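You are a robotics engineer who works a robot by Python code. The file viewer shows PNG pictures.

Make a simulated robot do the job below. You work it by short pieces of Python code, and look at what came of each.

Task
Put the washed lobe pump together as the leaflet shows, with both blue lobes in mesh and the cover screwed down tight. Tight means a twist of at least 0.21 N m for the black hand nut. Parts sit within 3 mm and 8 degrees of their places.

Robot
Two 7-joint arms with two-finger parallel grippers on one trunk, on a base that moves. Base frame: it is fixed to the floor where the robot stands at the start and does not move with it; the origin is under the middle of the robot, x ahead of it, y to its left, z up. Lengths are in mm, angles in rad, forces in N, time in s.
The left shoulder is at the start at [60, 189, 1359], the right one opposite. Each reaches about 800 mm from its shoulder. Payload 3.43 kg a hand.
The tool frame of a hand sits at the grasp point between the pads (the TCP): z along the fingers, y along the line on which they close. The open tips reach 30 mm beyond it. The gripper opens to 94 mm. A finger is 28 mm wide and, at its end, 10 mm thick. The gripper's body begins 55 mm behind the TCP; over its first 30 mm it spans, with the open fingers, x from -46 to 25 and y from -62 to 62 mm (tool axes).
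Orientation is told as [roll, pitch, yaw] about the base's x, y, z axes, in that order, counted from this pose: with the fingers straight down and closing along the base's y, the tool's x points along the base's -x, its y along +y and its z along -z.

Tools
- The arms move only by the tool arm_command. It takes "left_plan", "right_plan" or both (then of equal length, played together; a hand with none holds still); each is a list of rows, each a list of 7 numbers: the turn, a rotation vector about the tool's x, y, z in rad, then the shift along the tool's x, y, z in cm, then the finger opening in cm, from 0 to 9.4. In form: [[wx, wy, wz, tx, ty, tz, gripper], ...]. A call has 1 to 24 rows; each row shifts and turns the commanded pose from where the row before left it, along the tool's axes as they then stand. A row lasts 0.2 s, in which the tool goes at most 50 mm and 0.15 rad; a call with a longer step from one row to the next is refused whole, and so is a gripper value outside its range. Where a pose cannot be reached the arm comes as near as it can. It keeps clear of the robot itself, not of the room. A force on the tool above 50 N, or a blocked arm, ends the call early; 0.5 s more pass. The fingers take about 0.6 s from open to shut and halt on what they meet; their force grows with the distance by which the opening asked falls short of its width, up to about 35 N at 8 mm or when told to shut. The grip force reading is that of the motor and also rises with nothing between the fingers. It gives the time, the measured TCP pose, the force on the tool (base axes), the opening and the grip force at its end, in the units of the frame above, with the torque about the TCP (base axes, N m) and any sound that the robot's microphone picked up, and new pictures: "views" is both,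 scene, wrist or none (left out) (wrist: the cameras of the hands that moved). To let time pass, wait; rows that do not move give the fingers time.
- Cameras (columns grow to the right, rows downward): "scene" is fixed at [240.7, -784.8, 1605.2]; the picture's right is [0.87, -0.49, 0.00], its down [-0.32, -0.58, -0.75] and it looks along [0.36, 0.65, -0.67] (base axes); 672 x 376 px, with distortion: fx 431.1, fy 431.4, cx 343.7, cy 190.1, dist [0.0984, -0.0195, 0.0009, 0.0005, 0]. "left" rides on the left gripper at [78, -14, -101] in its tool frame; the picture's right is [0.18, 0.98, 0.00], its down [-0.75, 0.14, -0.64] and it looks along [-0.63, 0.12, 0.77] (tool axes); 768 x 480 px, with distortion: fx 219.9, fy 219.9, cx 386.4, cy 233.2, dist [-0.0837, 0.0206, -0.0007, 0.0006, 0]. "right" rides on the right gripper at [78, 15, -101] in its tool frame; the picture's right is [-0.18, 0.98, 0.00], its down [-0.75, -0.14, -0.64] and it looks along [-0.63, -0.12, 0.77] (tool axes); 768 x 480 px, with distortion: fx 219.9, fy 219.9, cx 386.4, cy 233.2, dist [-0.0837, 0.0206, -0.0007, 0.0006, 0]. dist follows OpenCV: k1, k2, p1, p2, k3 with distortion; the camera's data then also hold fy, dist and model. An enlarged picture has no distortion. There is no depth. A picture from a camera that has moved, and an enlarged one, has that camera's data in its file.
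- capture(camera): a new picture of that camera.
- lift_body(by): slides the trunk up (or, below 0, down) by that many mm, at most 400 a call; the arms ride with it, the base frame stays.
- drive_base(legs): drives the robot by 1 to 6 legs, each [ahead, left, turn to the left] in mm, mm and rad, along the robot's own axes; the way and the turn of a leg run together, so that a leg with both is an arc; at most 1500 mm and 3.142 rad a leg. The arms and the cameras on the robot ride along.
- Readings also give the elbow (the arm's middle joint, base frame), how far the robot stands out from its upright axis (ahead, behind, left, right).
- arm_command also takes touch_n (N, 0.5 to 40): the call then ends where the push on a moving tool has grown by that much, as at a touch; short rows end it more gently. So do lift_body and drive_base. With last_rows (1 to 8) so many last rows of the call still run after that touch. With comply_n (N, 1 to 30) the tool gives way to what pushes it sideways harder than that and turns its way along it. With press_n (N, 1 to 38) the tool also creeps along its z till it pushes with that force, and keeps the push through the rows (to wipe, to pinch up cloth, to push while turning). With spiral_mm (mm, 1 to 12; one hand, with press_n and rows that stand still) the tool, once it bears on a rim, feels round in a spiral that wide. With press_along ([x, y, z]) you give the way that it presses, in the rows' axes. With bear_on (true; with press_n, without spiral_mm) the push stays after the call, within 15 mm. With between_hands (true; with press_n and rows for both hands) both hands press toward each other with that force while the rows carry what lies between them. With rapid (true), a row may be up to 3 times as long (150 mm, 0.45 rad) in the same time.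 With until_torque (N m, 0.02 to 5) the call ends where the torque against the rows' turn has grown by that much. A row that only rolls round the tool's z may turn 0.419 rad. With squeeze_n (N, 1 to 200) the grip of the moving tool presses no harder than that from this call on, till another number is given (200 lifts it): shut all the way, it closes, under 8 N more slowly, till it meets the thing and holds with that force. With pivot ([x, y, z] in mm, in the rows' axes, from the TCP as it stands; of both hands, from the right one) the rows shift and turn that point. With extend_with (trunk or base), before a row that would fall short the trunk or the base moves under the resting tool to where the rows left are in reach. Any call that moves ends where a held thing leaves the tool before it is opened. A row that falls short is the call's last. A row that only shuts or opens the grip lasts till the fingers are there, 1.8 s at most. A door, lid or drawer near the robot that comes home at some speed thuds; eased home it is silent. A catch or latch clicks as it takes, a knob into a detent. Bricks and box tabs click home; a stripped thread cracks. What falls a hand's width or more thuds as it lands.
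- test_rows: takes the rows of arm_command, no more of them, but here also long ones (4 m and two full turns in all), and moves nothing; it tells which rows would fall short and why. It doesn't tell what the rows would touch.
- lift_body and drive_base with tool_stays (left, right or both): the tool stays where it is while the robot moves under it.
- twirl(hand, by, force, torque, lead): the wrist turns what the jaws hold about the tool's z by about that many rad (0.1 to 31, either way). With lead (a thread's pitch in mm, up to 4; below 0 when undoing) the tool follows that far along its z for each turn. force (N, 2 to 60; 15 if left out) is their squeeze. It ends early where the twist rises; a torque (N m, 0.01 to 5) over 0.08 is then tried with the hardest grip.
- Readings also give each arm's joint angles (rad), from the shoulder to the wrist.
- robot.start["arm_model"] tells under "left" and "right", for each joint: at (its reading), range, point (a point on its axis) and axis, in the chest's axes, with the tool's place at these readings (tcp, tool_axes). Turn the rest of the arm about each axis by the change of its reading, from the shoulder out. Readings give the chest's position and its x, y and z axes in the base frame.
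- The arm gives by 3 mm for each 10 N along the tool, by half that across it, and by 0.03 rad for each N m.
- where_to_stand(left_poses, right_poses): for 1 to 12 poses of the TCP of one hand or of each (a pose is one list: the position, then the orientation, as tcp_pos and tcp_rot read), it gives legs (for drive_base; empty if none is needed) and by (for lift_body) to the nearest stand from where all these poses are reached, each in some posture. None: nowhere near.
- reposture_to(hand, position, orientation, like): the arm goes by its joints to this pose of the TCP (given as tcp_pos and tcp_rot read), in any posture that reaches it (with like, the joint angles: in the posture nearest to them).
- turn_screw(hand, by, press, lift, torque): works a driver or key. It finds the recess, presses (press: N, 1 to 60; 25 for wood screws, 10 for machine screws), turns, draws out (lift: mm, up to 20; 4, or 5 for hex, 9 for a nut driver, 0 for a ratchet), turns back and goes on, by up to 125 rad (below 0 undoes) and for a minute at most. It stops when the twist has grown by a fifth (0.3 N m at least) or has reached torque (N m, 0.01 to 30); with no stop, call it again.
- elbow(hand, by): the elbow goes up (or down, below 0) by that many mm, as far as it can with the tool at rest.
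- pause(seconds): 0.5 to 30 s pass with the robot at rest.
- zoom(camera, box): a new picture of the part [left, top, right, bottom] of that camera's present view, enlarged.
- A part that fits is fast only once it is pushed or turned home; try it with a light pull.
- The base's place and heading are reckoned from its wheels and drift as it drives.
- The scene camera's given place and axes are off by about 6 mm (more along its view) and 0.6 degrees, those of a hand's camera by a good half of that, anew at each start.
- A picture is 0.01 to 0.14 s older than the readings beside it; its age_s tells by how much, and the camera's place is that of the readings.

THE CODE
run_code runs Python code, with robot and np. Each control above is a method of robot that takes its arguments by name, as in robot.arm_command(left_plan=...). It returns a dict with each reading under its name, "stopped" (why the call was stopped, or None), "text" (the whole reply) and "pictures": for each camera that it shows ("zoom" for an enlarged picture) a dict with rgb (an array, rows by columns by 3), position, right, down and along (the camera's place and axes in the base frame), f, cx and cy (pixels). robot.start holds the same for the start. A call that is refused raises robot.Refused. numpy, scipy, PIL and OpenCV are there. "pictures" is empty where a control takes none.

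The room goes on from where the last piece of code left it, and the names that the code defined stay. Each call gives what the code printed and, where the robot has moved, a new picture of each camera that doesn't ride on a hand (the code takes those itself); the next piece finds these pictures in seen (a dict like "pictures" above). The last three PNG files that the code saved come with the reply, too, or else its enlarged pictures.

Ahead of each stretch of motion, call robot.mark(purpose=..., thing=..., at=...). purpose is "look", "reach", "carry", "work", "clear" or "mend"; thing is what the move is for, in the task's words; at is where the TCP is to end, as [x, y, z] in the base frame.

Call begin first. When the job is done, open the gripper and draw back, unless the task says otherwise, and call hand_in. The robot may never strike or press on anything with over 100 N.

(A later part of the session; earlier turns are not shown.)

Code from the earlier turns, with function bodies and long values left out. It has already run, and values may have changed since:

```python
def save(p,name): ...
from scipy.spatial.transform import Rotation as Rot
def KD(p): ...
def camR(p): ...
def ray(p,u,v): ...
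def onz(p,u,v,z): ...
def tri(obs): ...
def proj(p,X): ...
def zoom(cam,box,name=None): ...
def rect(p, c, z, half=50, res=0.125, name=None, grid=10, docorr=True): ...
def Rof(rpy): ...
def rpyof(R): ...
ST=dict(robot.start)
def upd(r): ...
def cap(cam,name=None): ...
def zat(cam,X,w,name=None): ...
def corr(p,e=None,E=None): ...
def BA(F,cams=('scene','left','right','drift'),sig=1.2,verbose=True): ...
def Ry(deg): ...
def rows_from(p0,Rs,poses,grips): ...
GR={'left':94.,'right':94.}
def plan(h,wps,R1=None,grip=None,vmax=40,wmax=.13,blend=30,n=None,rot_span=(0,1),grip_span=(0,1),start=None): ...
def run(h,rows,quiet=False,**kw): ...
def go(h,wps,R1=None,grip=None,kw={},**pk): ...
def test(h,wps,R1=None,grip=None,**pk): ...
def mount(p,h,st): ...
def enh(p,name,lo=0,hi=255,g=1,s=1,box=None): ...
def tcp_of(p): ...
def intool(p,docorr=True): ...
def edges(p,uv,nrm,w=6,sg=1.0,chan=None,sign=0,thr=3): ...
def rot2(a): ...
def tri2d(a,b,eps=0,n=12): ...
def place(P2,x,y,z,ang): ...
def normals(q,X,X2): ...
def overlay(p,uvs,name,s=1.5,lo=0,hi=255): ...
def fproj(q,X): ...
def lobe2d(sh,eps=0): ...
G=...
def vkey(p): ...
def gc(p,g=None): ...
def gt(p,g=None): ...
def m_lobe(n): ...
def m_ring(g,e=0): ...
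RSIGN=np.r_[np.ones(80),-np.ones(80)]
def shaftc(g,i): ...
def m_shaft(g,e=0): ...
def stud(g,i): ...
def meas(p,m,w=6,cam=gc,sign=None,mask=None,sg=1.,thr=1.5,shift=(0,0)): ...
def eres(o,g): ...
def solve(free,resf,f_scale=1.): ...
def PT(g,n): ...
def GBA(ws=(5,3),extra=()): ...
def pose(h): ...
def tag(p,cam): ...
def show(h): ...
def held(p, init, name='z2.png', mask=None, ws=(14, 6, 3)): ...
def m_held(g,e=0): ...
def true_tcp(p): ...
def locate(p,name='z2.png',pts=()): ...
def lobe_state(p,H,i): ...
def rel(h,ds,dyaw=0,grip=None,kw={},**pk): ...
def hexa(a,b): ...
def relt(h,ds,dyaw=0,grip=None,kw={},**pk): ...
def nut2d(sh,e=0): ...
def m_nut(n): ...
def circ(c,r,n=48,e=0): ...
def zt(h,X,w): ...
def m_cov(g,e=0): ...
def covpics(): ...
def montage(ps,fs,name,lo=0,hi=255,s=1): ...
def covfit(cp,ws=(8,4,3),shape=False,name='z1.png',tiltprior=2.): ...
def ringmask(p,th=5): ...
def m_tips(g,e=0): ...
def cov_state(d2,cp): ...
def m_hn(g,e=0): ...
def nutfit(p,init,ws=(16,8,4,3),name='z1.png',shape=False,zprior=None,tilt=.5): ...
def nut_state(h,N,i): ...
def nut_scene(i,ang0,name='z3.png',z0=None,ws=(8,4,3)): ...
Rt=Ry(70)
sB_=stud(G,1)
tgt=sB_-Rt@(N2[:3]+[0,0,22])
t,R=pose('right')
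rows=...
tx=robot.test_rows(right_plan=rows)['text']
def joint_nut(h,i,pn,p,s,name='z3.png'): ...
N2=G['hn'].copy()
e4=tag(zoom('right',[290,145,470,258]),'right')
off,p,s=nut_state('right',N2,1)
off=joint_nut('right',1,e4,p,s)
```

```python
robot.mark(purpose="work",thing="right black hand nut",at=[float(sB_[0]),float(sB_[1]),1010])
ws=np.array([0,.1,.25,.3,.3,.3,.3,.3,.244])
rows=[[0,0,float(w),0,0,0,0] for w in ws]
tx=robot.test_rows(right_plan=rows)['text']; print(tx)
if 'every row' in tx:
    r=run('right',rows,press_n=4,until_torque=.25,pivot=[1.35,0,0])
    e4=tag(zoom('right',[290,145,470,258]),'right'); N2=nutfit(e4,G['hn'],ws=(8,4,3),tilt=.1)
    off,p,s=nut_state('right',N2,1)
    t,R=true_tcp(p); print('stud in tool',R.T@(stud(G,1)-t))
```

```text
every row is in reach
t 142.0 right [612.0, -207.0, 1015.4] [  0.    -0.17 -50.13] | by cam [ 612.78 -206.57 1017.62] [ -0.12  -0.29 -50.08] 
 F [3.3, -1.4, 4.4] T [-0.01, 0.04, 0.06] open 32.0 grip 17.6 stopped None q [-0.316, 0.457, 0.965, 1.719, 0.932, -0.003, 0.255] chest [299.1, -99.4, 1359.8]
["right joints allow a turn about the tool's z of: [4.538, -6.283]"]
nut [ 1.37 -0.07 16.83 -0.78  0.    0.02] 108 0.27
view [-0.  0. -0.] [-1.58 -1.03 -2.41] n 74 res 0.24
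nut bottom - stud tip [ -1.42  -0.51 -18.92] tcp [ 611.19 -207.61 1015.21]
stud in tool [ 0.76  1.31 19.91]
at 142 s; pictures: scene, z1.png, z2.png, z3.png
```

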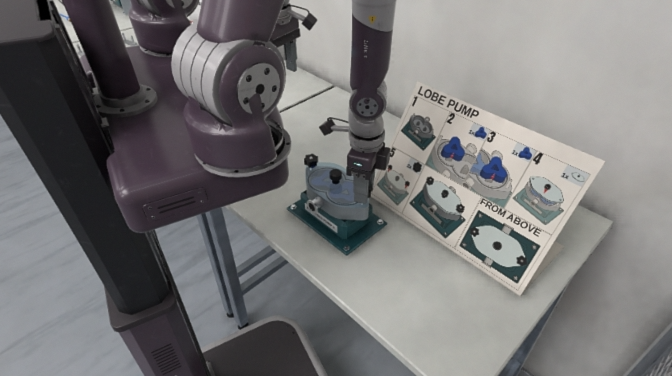

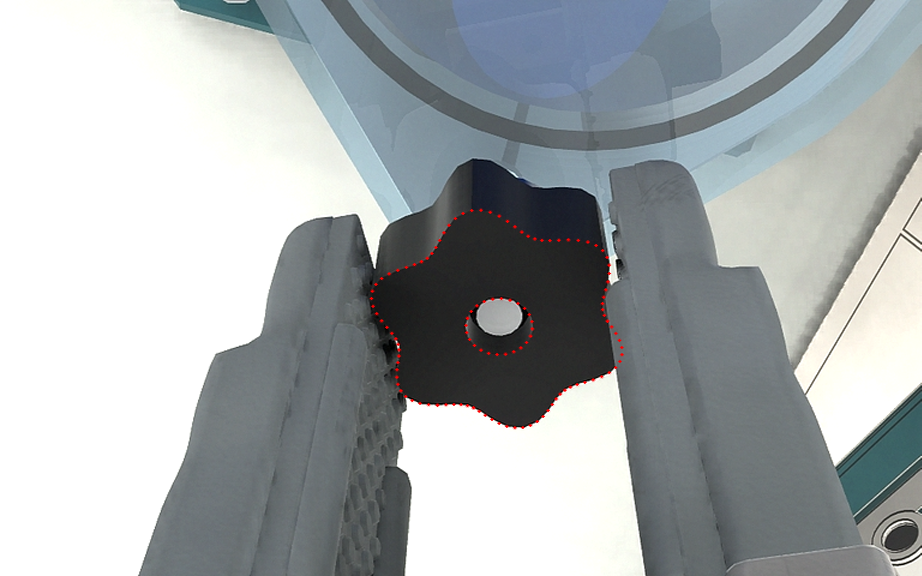

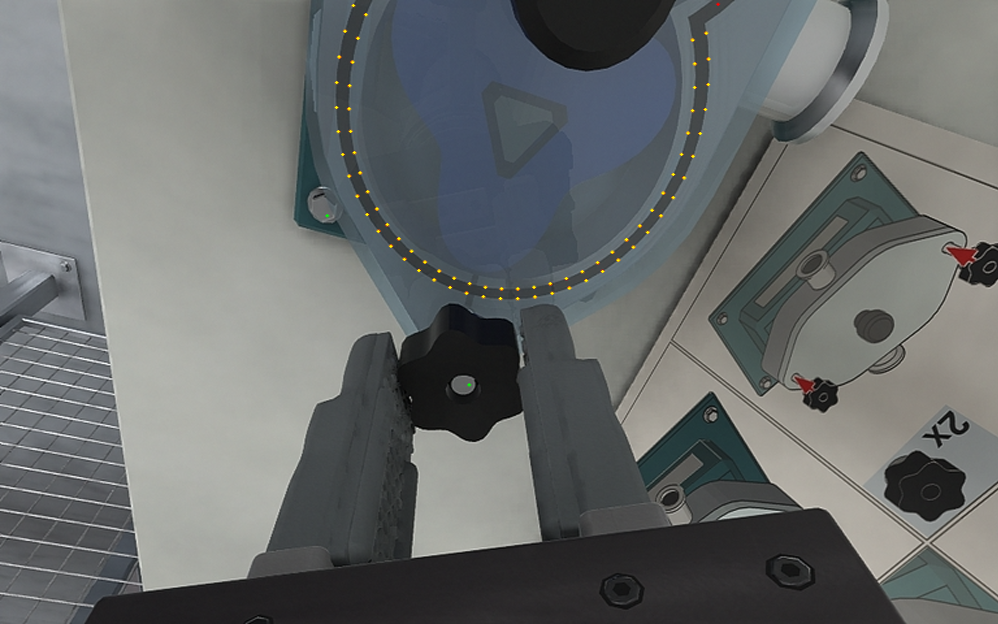

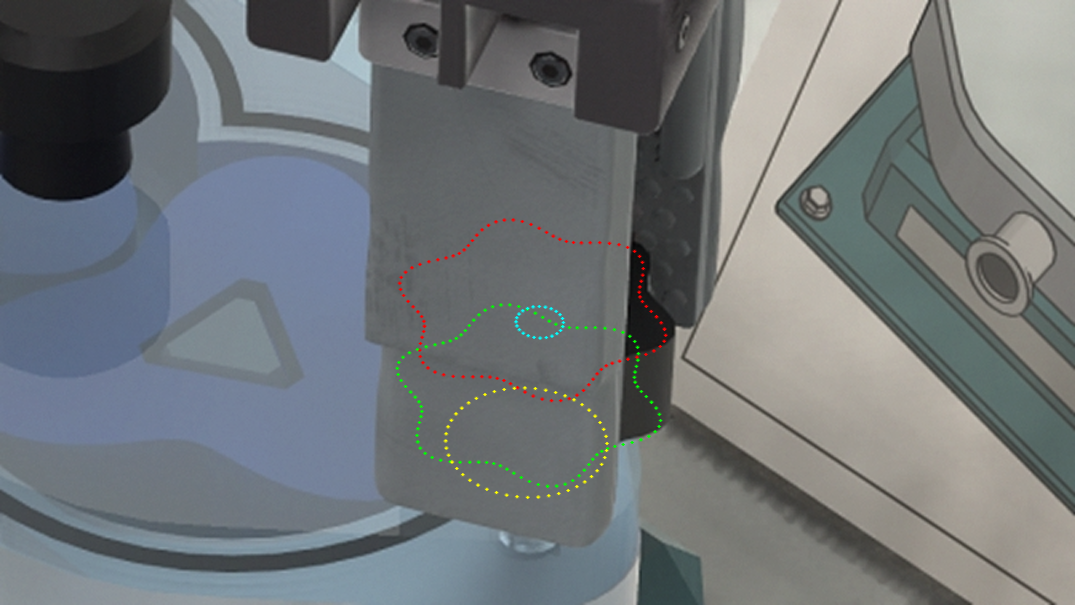

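```python
t,R=pose('right'); d=R.T@np.array([-.45,.85,0])/10
rows=[[0,0,0,0,0,0,4.3],[0,0,-.15,float(d[0]),float(d[1]),0,4.3]]+[[0,0,-w,0,0,0,4.3] for w in (.35,.4,.4,.4,.28,.128)]
r=run('right',rows)
e4=tag(zoom('right',[290,145,470,258]),'right'); N2=nutfit(e4,[0,0,16,0,0,0],ws=(16,8,4,3),tilt=.1)
off,p,s=nut_state('right',N2,1)
```

```text
t 145.1 right [610.1, -205.6, 1013.9] [ 0.06  0.06 71.33] | by cam [ 610.91 -206.29 1015.08] [ 0.06 -0.07 71.25] 
 F [0.4, 0.1, 0.5] T [0.03, 0.0, 0.0] open 43.1 grip 0.1 stopped None q [-0.316, 0.466, 0.956, 1.726, -0.147, -0.009, -0.785] chest [298.7, -99.1, 1359.8]
["right joints allow a turn about the tool's z of: [6.283, -4.887]"]
nut [-0.45 -0.81 15.5   0.39  0.01  0.02] 115 0.25
view [ 0.01  0.02 -0.05] [ 0.02  0.04 -1.  ] n 84 res 0.25
nut bottom - stud tip [  0.1    0.25 -18.71] tcp [ 610.96 -206.26 1014.09]
at 145 s; pictures: scene, z1.png, z2.png, z3.png
```

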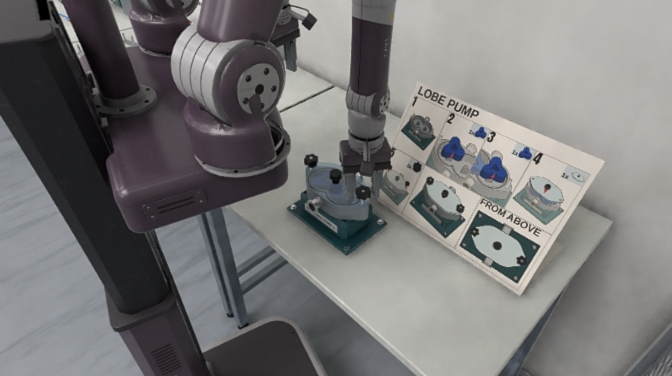

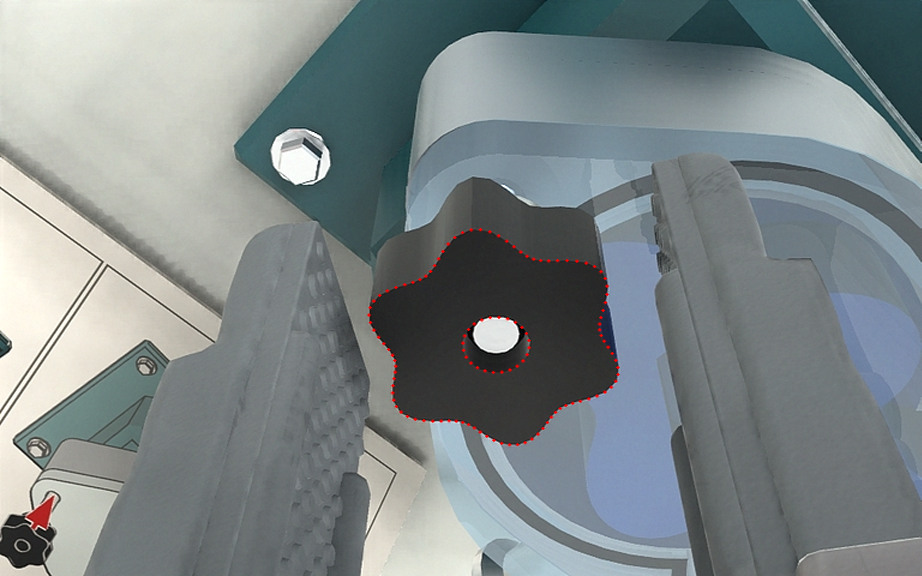

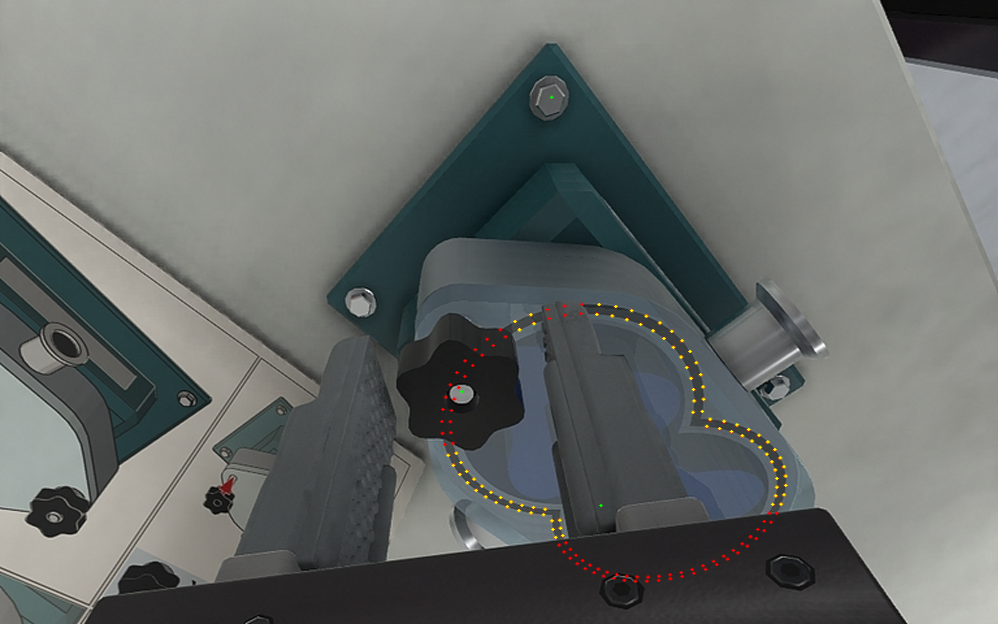

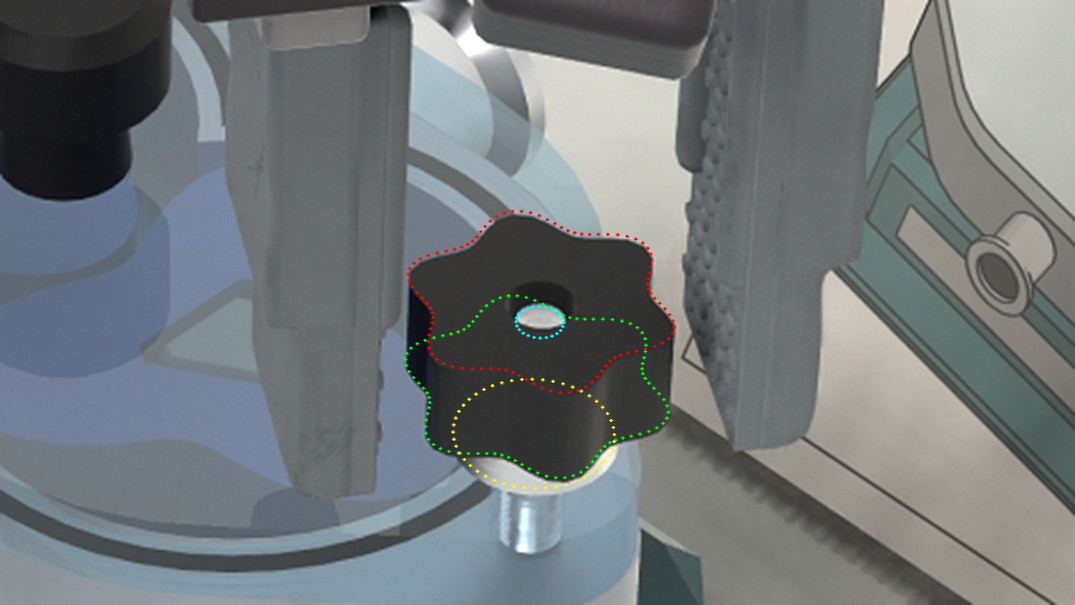

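```python
run('right',[[0,0,0,-.03,-.055,0,0]],squeeze_n=15)
r=upd(robot.twirl(hand='right',by=31,force=15,torque=.35,lead=1.25)); print(r['text'])
GR['right']=ST['right_opening']
e4=tag(zoom('right',[290,145,470,258]),'right'); enh(e4,'z1.png',0,150)
p=tag(zoom('right',[220,70,580,295]),'right'); t,R=locate(p); print(t,t-stud(G,1))
s=zat('scene',stud(G,1)+[0,0,-8],60,'z3.png')
```

```text
t 146.1 right [611.6, -206.1, 1014.2] [ 0.17 -0.11 71.16] | by cam [ 611.64 -205.4  1015.71] [-0.02 -0.23 71.07] 
 F [-1.8, -0.3, 1.3] T [0.03, 0.06, -0.04] open 32.3 grip 12.6 stopped None q [-0.311, 0.49, 0.922, 1.751, -0.159, -0.021, -0.775] chest [298.0, -96.8, 1361.0]
["right joints allow a turn about the tool's z of: [6.283, -4.887]"]
time_s: 204.4
left_tcp_pos: [600.1, 173.0, 1128.2]
left_tcp_rot: [-0.011, 0.016, 1.98]
left_wrist_force: [-0.3, 0.3, -0.4]
left_mean force: [-0.36, 0.14, 0.02]
left_ft_torque: [0.01, -0.03, -0.02]
left_opening: 49.7
left_grasp_force: 0.1
left_joint angles: [0.347, 0.674, -0.143, 2.581, -2.416, -0.023, -2.231]
left_elbow: [553.6, 160.8, 1604.4]
right_tcp_pos: [610.9, -205.6, 1011.2]
right_tcp_rot: [0.006, -0.015, 0.712]
right_wrist_force: [-0.1, -0.6, -0.1]
right_mean force: [0.9, -0.03, -0.42]
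right_ft_torque: [0.0, 0.0, -0.03]
right_opening: 49.3
right_grasp_force: 0.0
right_joint angles: [-0.309, 0.326, 1.19, 1.559, 0.202, 0.054, -0.607]
right_elbow: [559.7, -225.6, 1484.1]
trunk travel left (down, up): [-932.0, 58.0]
robot x, y, heading: [294.4, -99.9, -0.002]
stands out: [368.0, 252.0, 327.0, 270.0]
chest position: [298.7, -99.0, 1360.0]
chest axes: [[1.0, -0.0041, -0.0012], [0.0041, 1.0, -0.0006], [0.0012, 0.0006, 1.0]]
fingers rolled: 23.51
strokes: 10
stopped: the twist at the wrist rose to the torque asked for
view [ 0.03  0.01 -0.02] [-0.76 -0.96 -1.85] n 104 res 0.25
[ 611.15 -206.02 1011.05] [-0.58  0.27 15.76]
at 204 s; pictures: scene, z1.png, z2.png, z3.png
```

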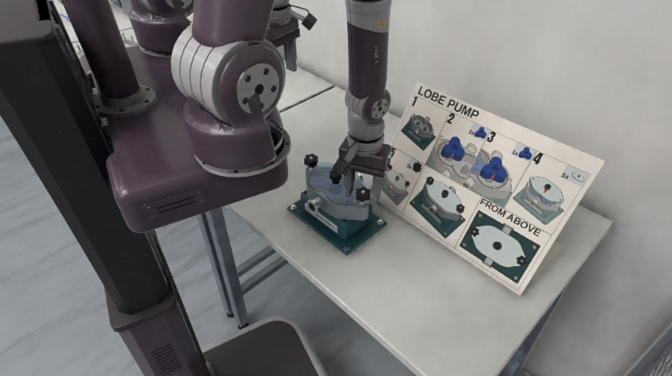

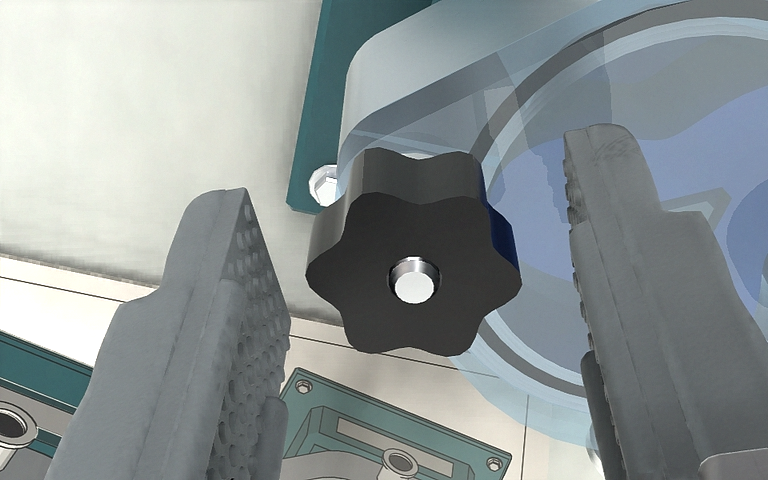

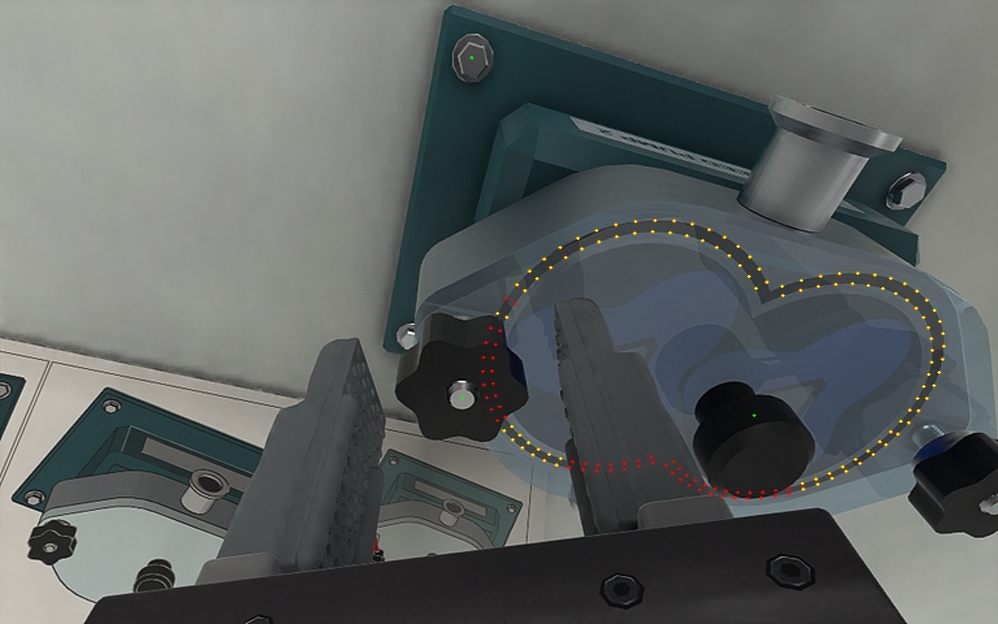

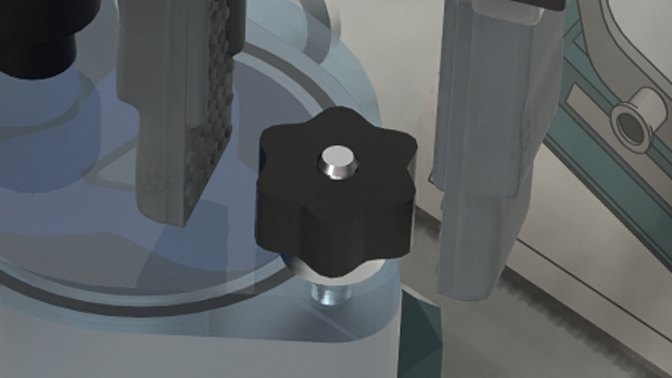

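```python
N2=nutfit(e4,[0,0,17,-20,0,0],ws=(16,8,4,3),tilt=.5); print('nut top - stud tip',t+R@N2[:3]-stud(G,1))
nB=nut_scene(1,40.8-N2[3],z0=-1.7,name='z2.png'); nA=nut_scene(0,110.8,z0=-1.7)
print('turn A',6.56-nA[1]+60*26,'turn B',70.9-nB[1]+60*24)
```

```text
nut [  0.03  -0.58  16.85 -16.04   0.35   0.96] 113 0.25
nut top - stud tip [-0.08  0.06 -1.09]
nut top over stud tip, angle, side: [-1.83 56.69  0.09] 0.27
nut top over stud tip, angle, side: [ -1.61 110.76   0.1 ] 0.24
turn A 1455.7996268759516 turn B 1454.2058294279477
at 204 s; pictures: z1.png, z2.png, z3.png
```

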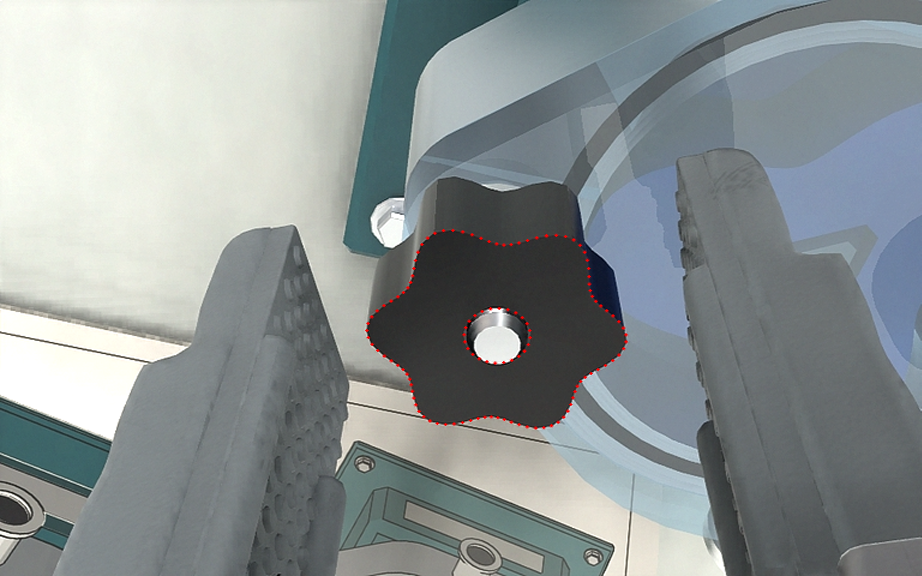

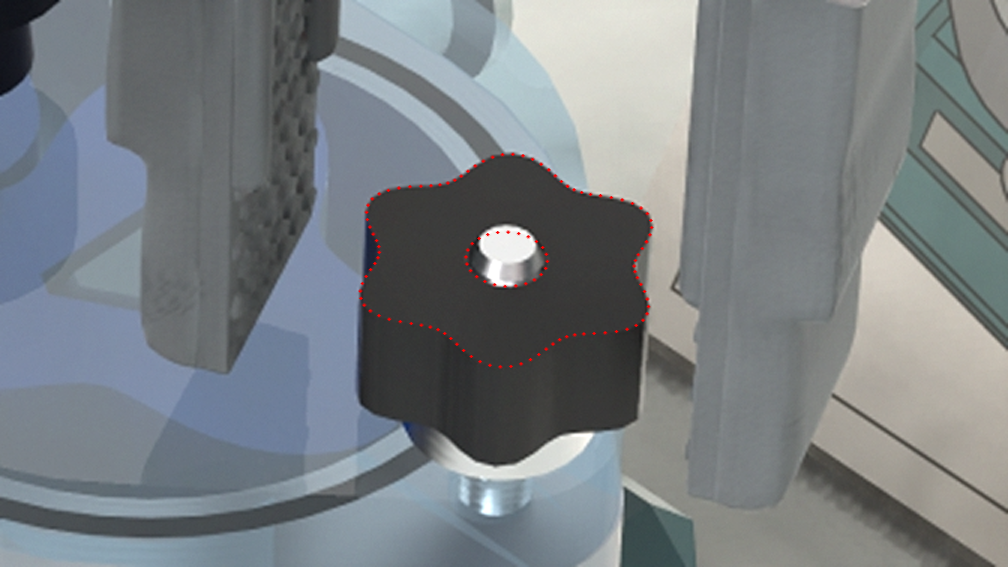

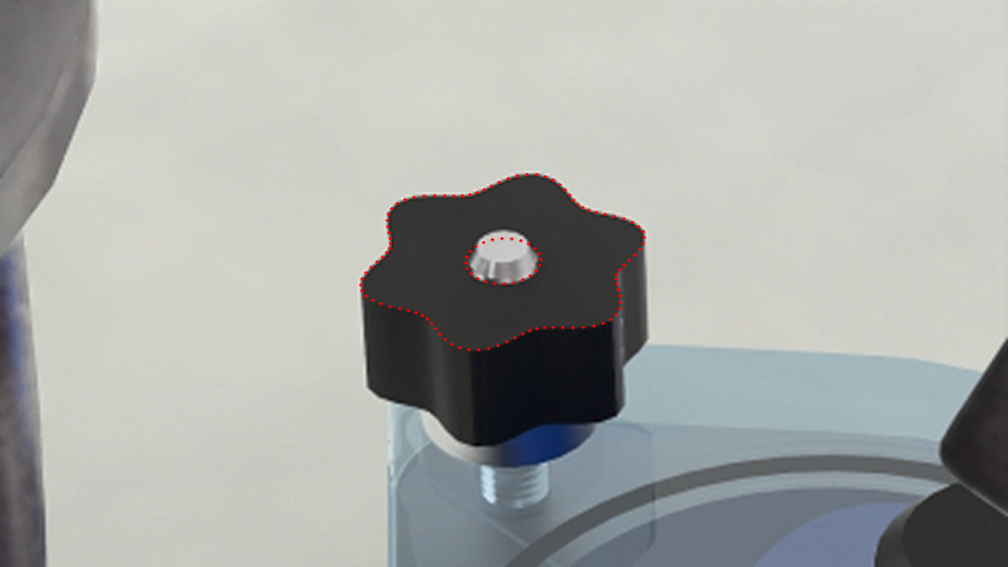

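```python
t,R=pose('right')
rows=plan('right',[[t[0],t[1],1105],[620,-365,1190]],Ry(25),blend=45,rot_span=(.25,1))
tx=robot.test_rows(right_plan=rows)['text']; print(tx)
if 'every row' in tx:
    robot.mark(purpose="clear",thing="right black hand nut",at=[620,-365,1190])
    run('right',rows)
zoom('scene',[285,145,395,230],'z1.png')
zat('right',G['pump'][:3],240,'z2.png')
zoom('scene',[375,145,560,290],'z3.png')
print(nut_scene(1,56.7,z0=-1.7,name='tmp.bmp'),nut_scene(0,110.8,z0=-1.7,name='tmp.bmp'))
```

```text
every row is in reach
t 206.6 right [619.5, -367.3, 1186.8] [ 0.11 -0.34 24.98] | by cam [ 619.29 -367.01 1187.64] [ 0.08 -0.41 24.84] 
 F [0.2, -0.3, -0.8] T [0.01, -0.02, 0.01] open 49.3 grip 0.1 stopped None q [0.293, -0.096, 0.808, 1.939, 0.012, 0.487, -0.744] chest [298.6, -99.3, 1359.4]
["right joints allow a turn about the tool's z of: [3.665, -2.269]"]
nut top over stud tip, angle, side: [-1.82 56.65  0.07] 0.23
nut top over stud tip, angle, side: [ -1.61 110.78   0.1 ] 0.24
[-1.82 56.65  0.07] [ -1.61 110.78   0.1 ]
at 207 s; pictures: scene, z1.png, z2.png, z3.png
```

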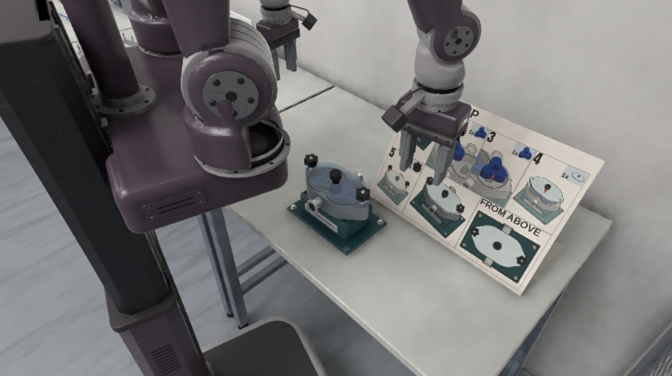

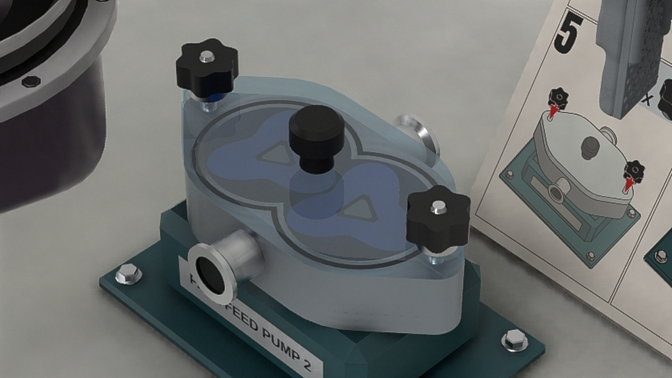

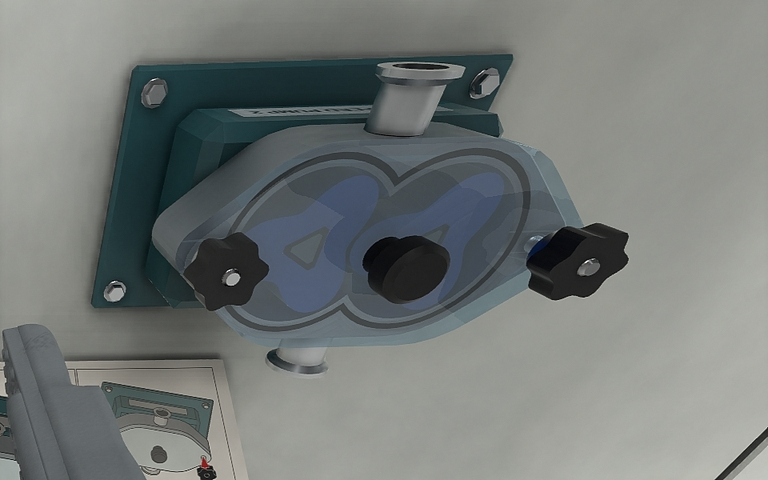

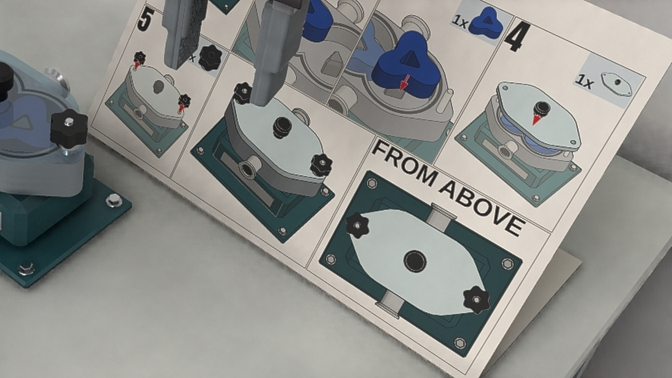

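Request:
hand_in()

```text
Handed in.
```

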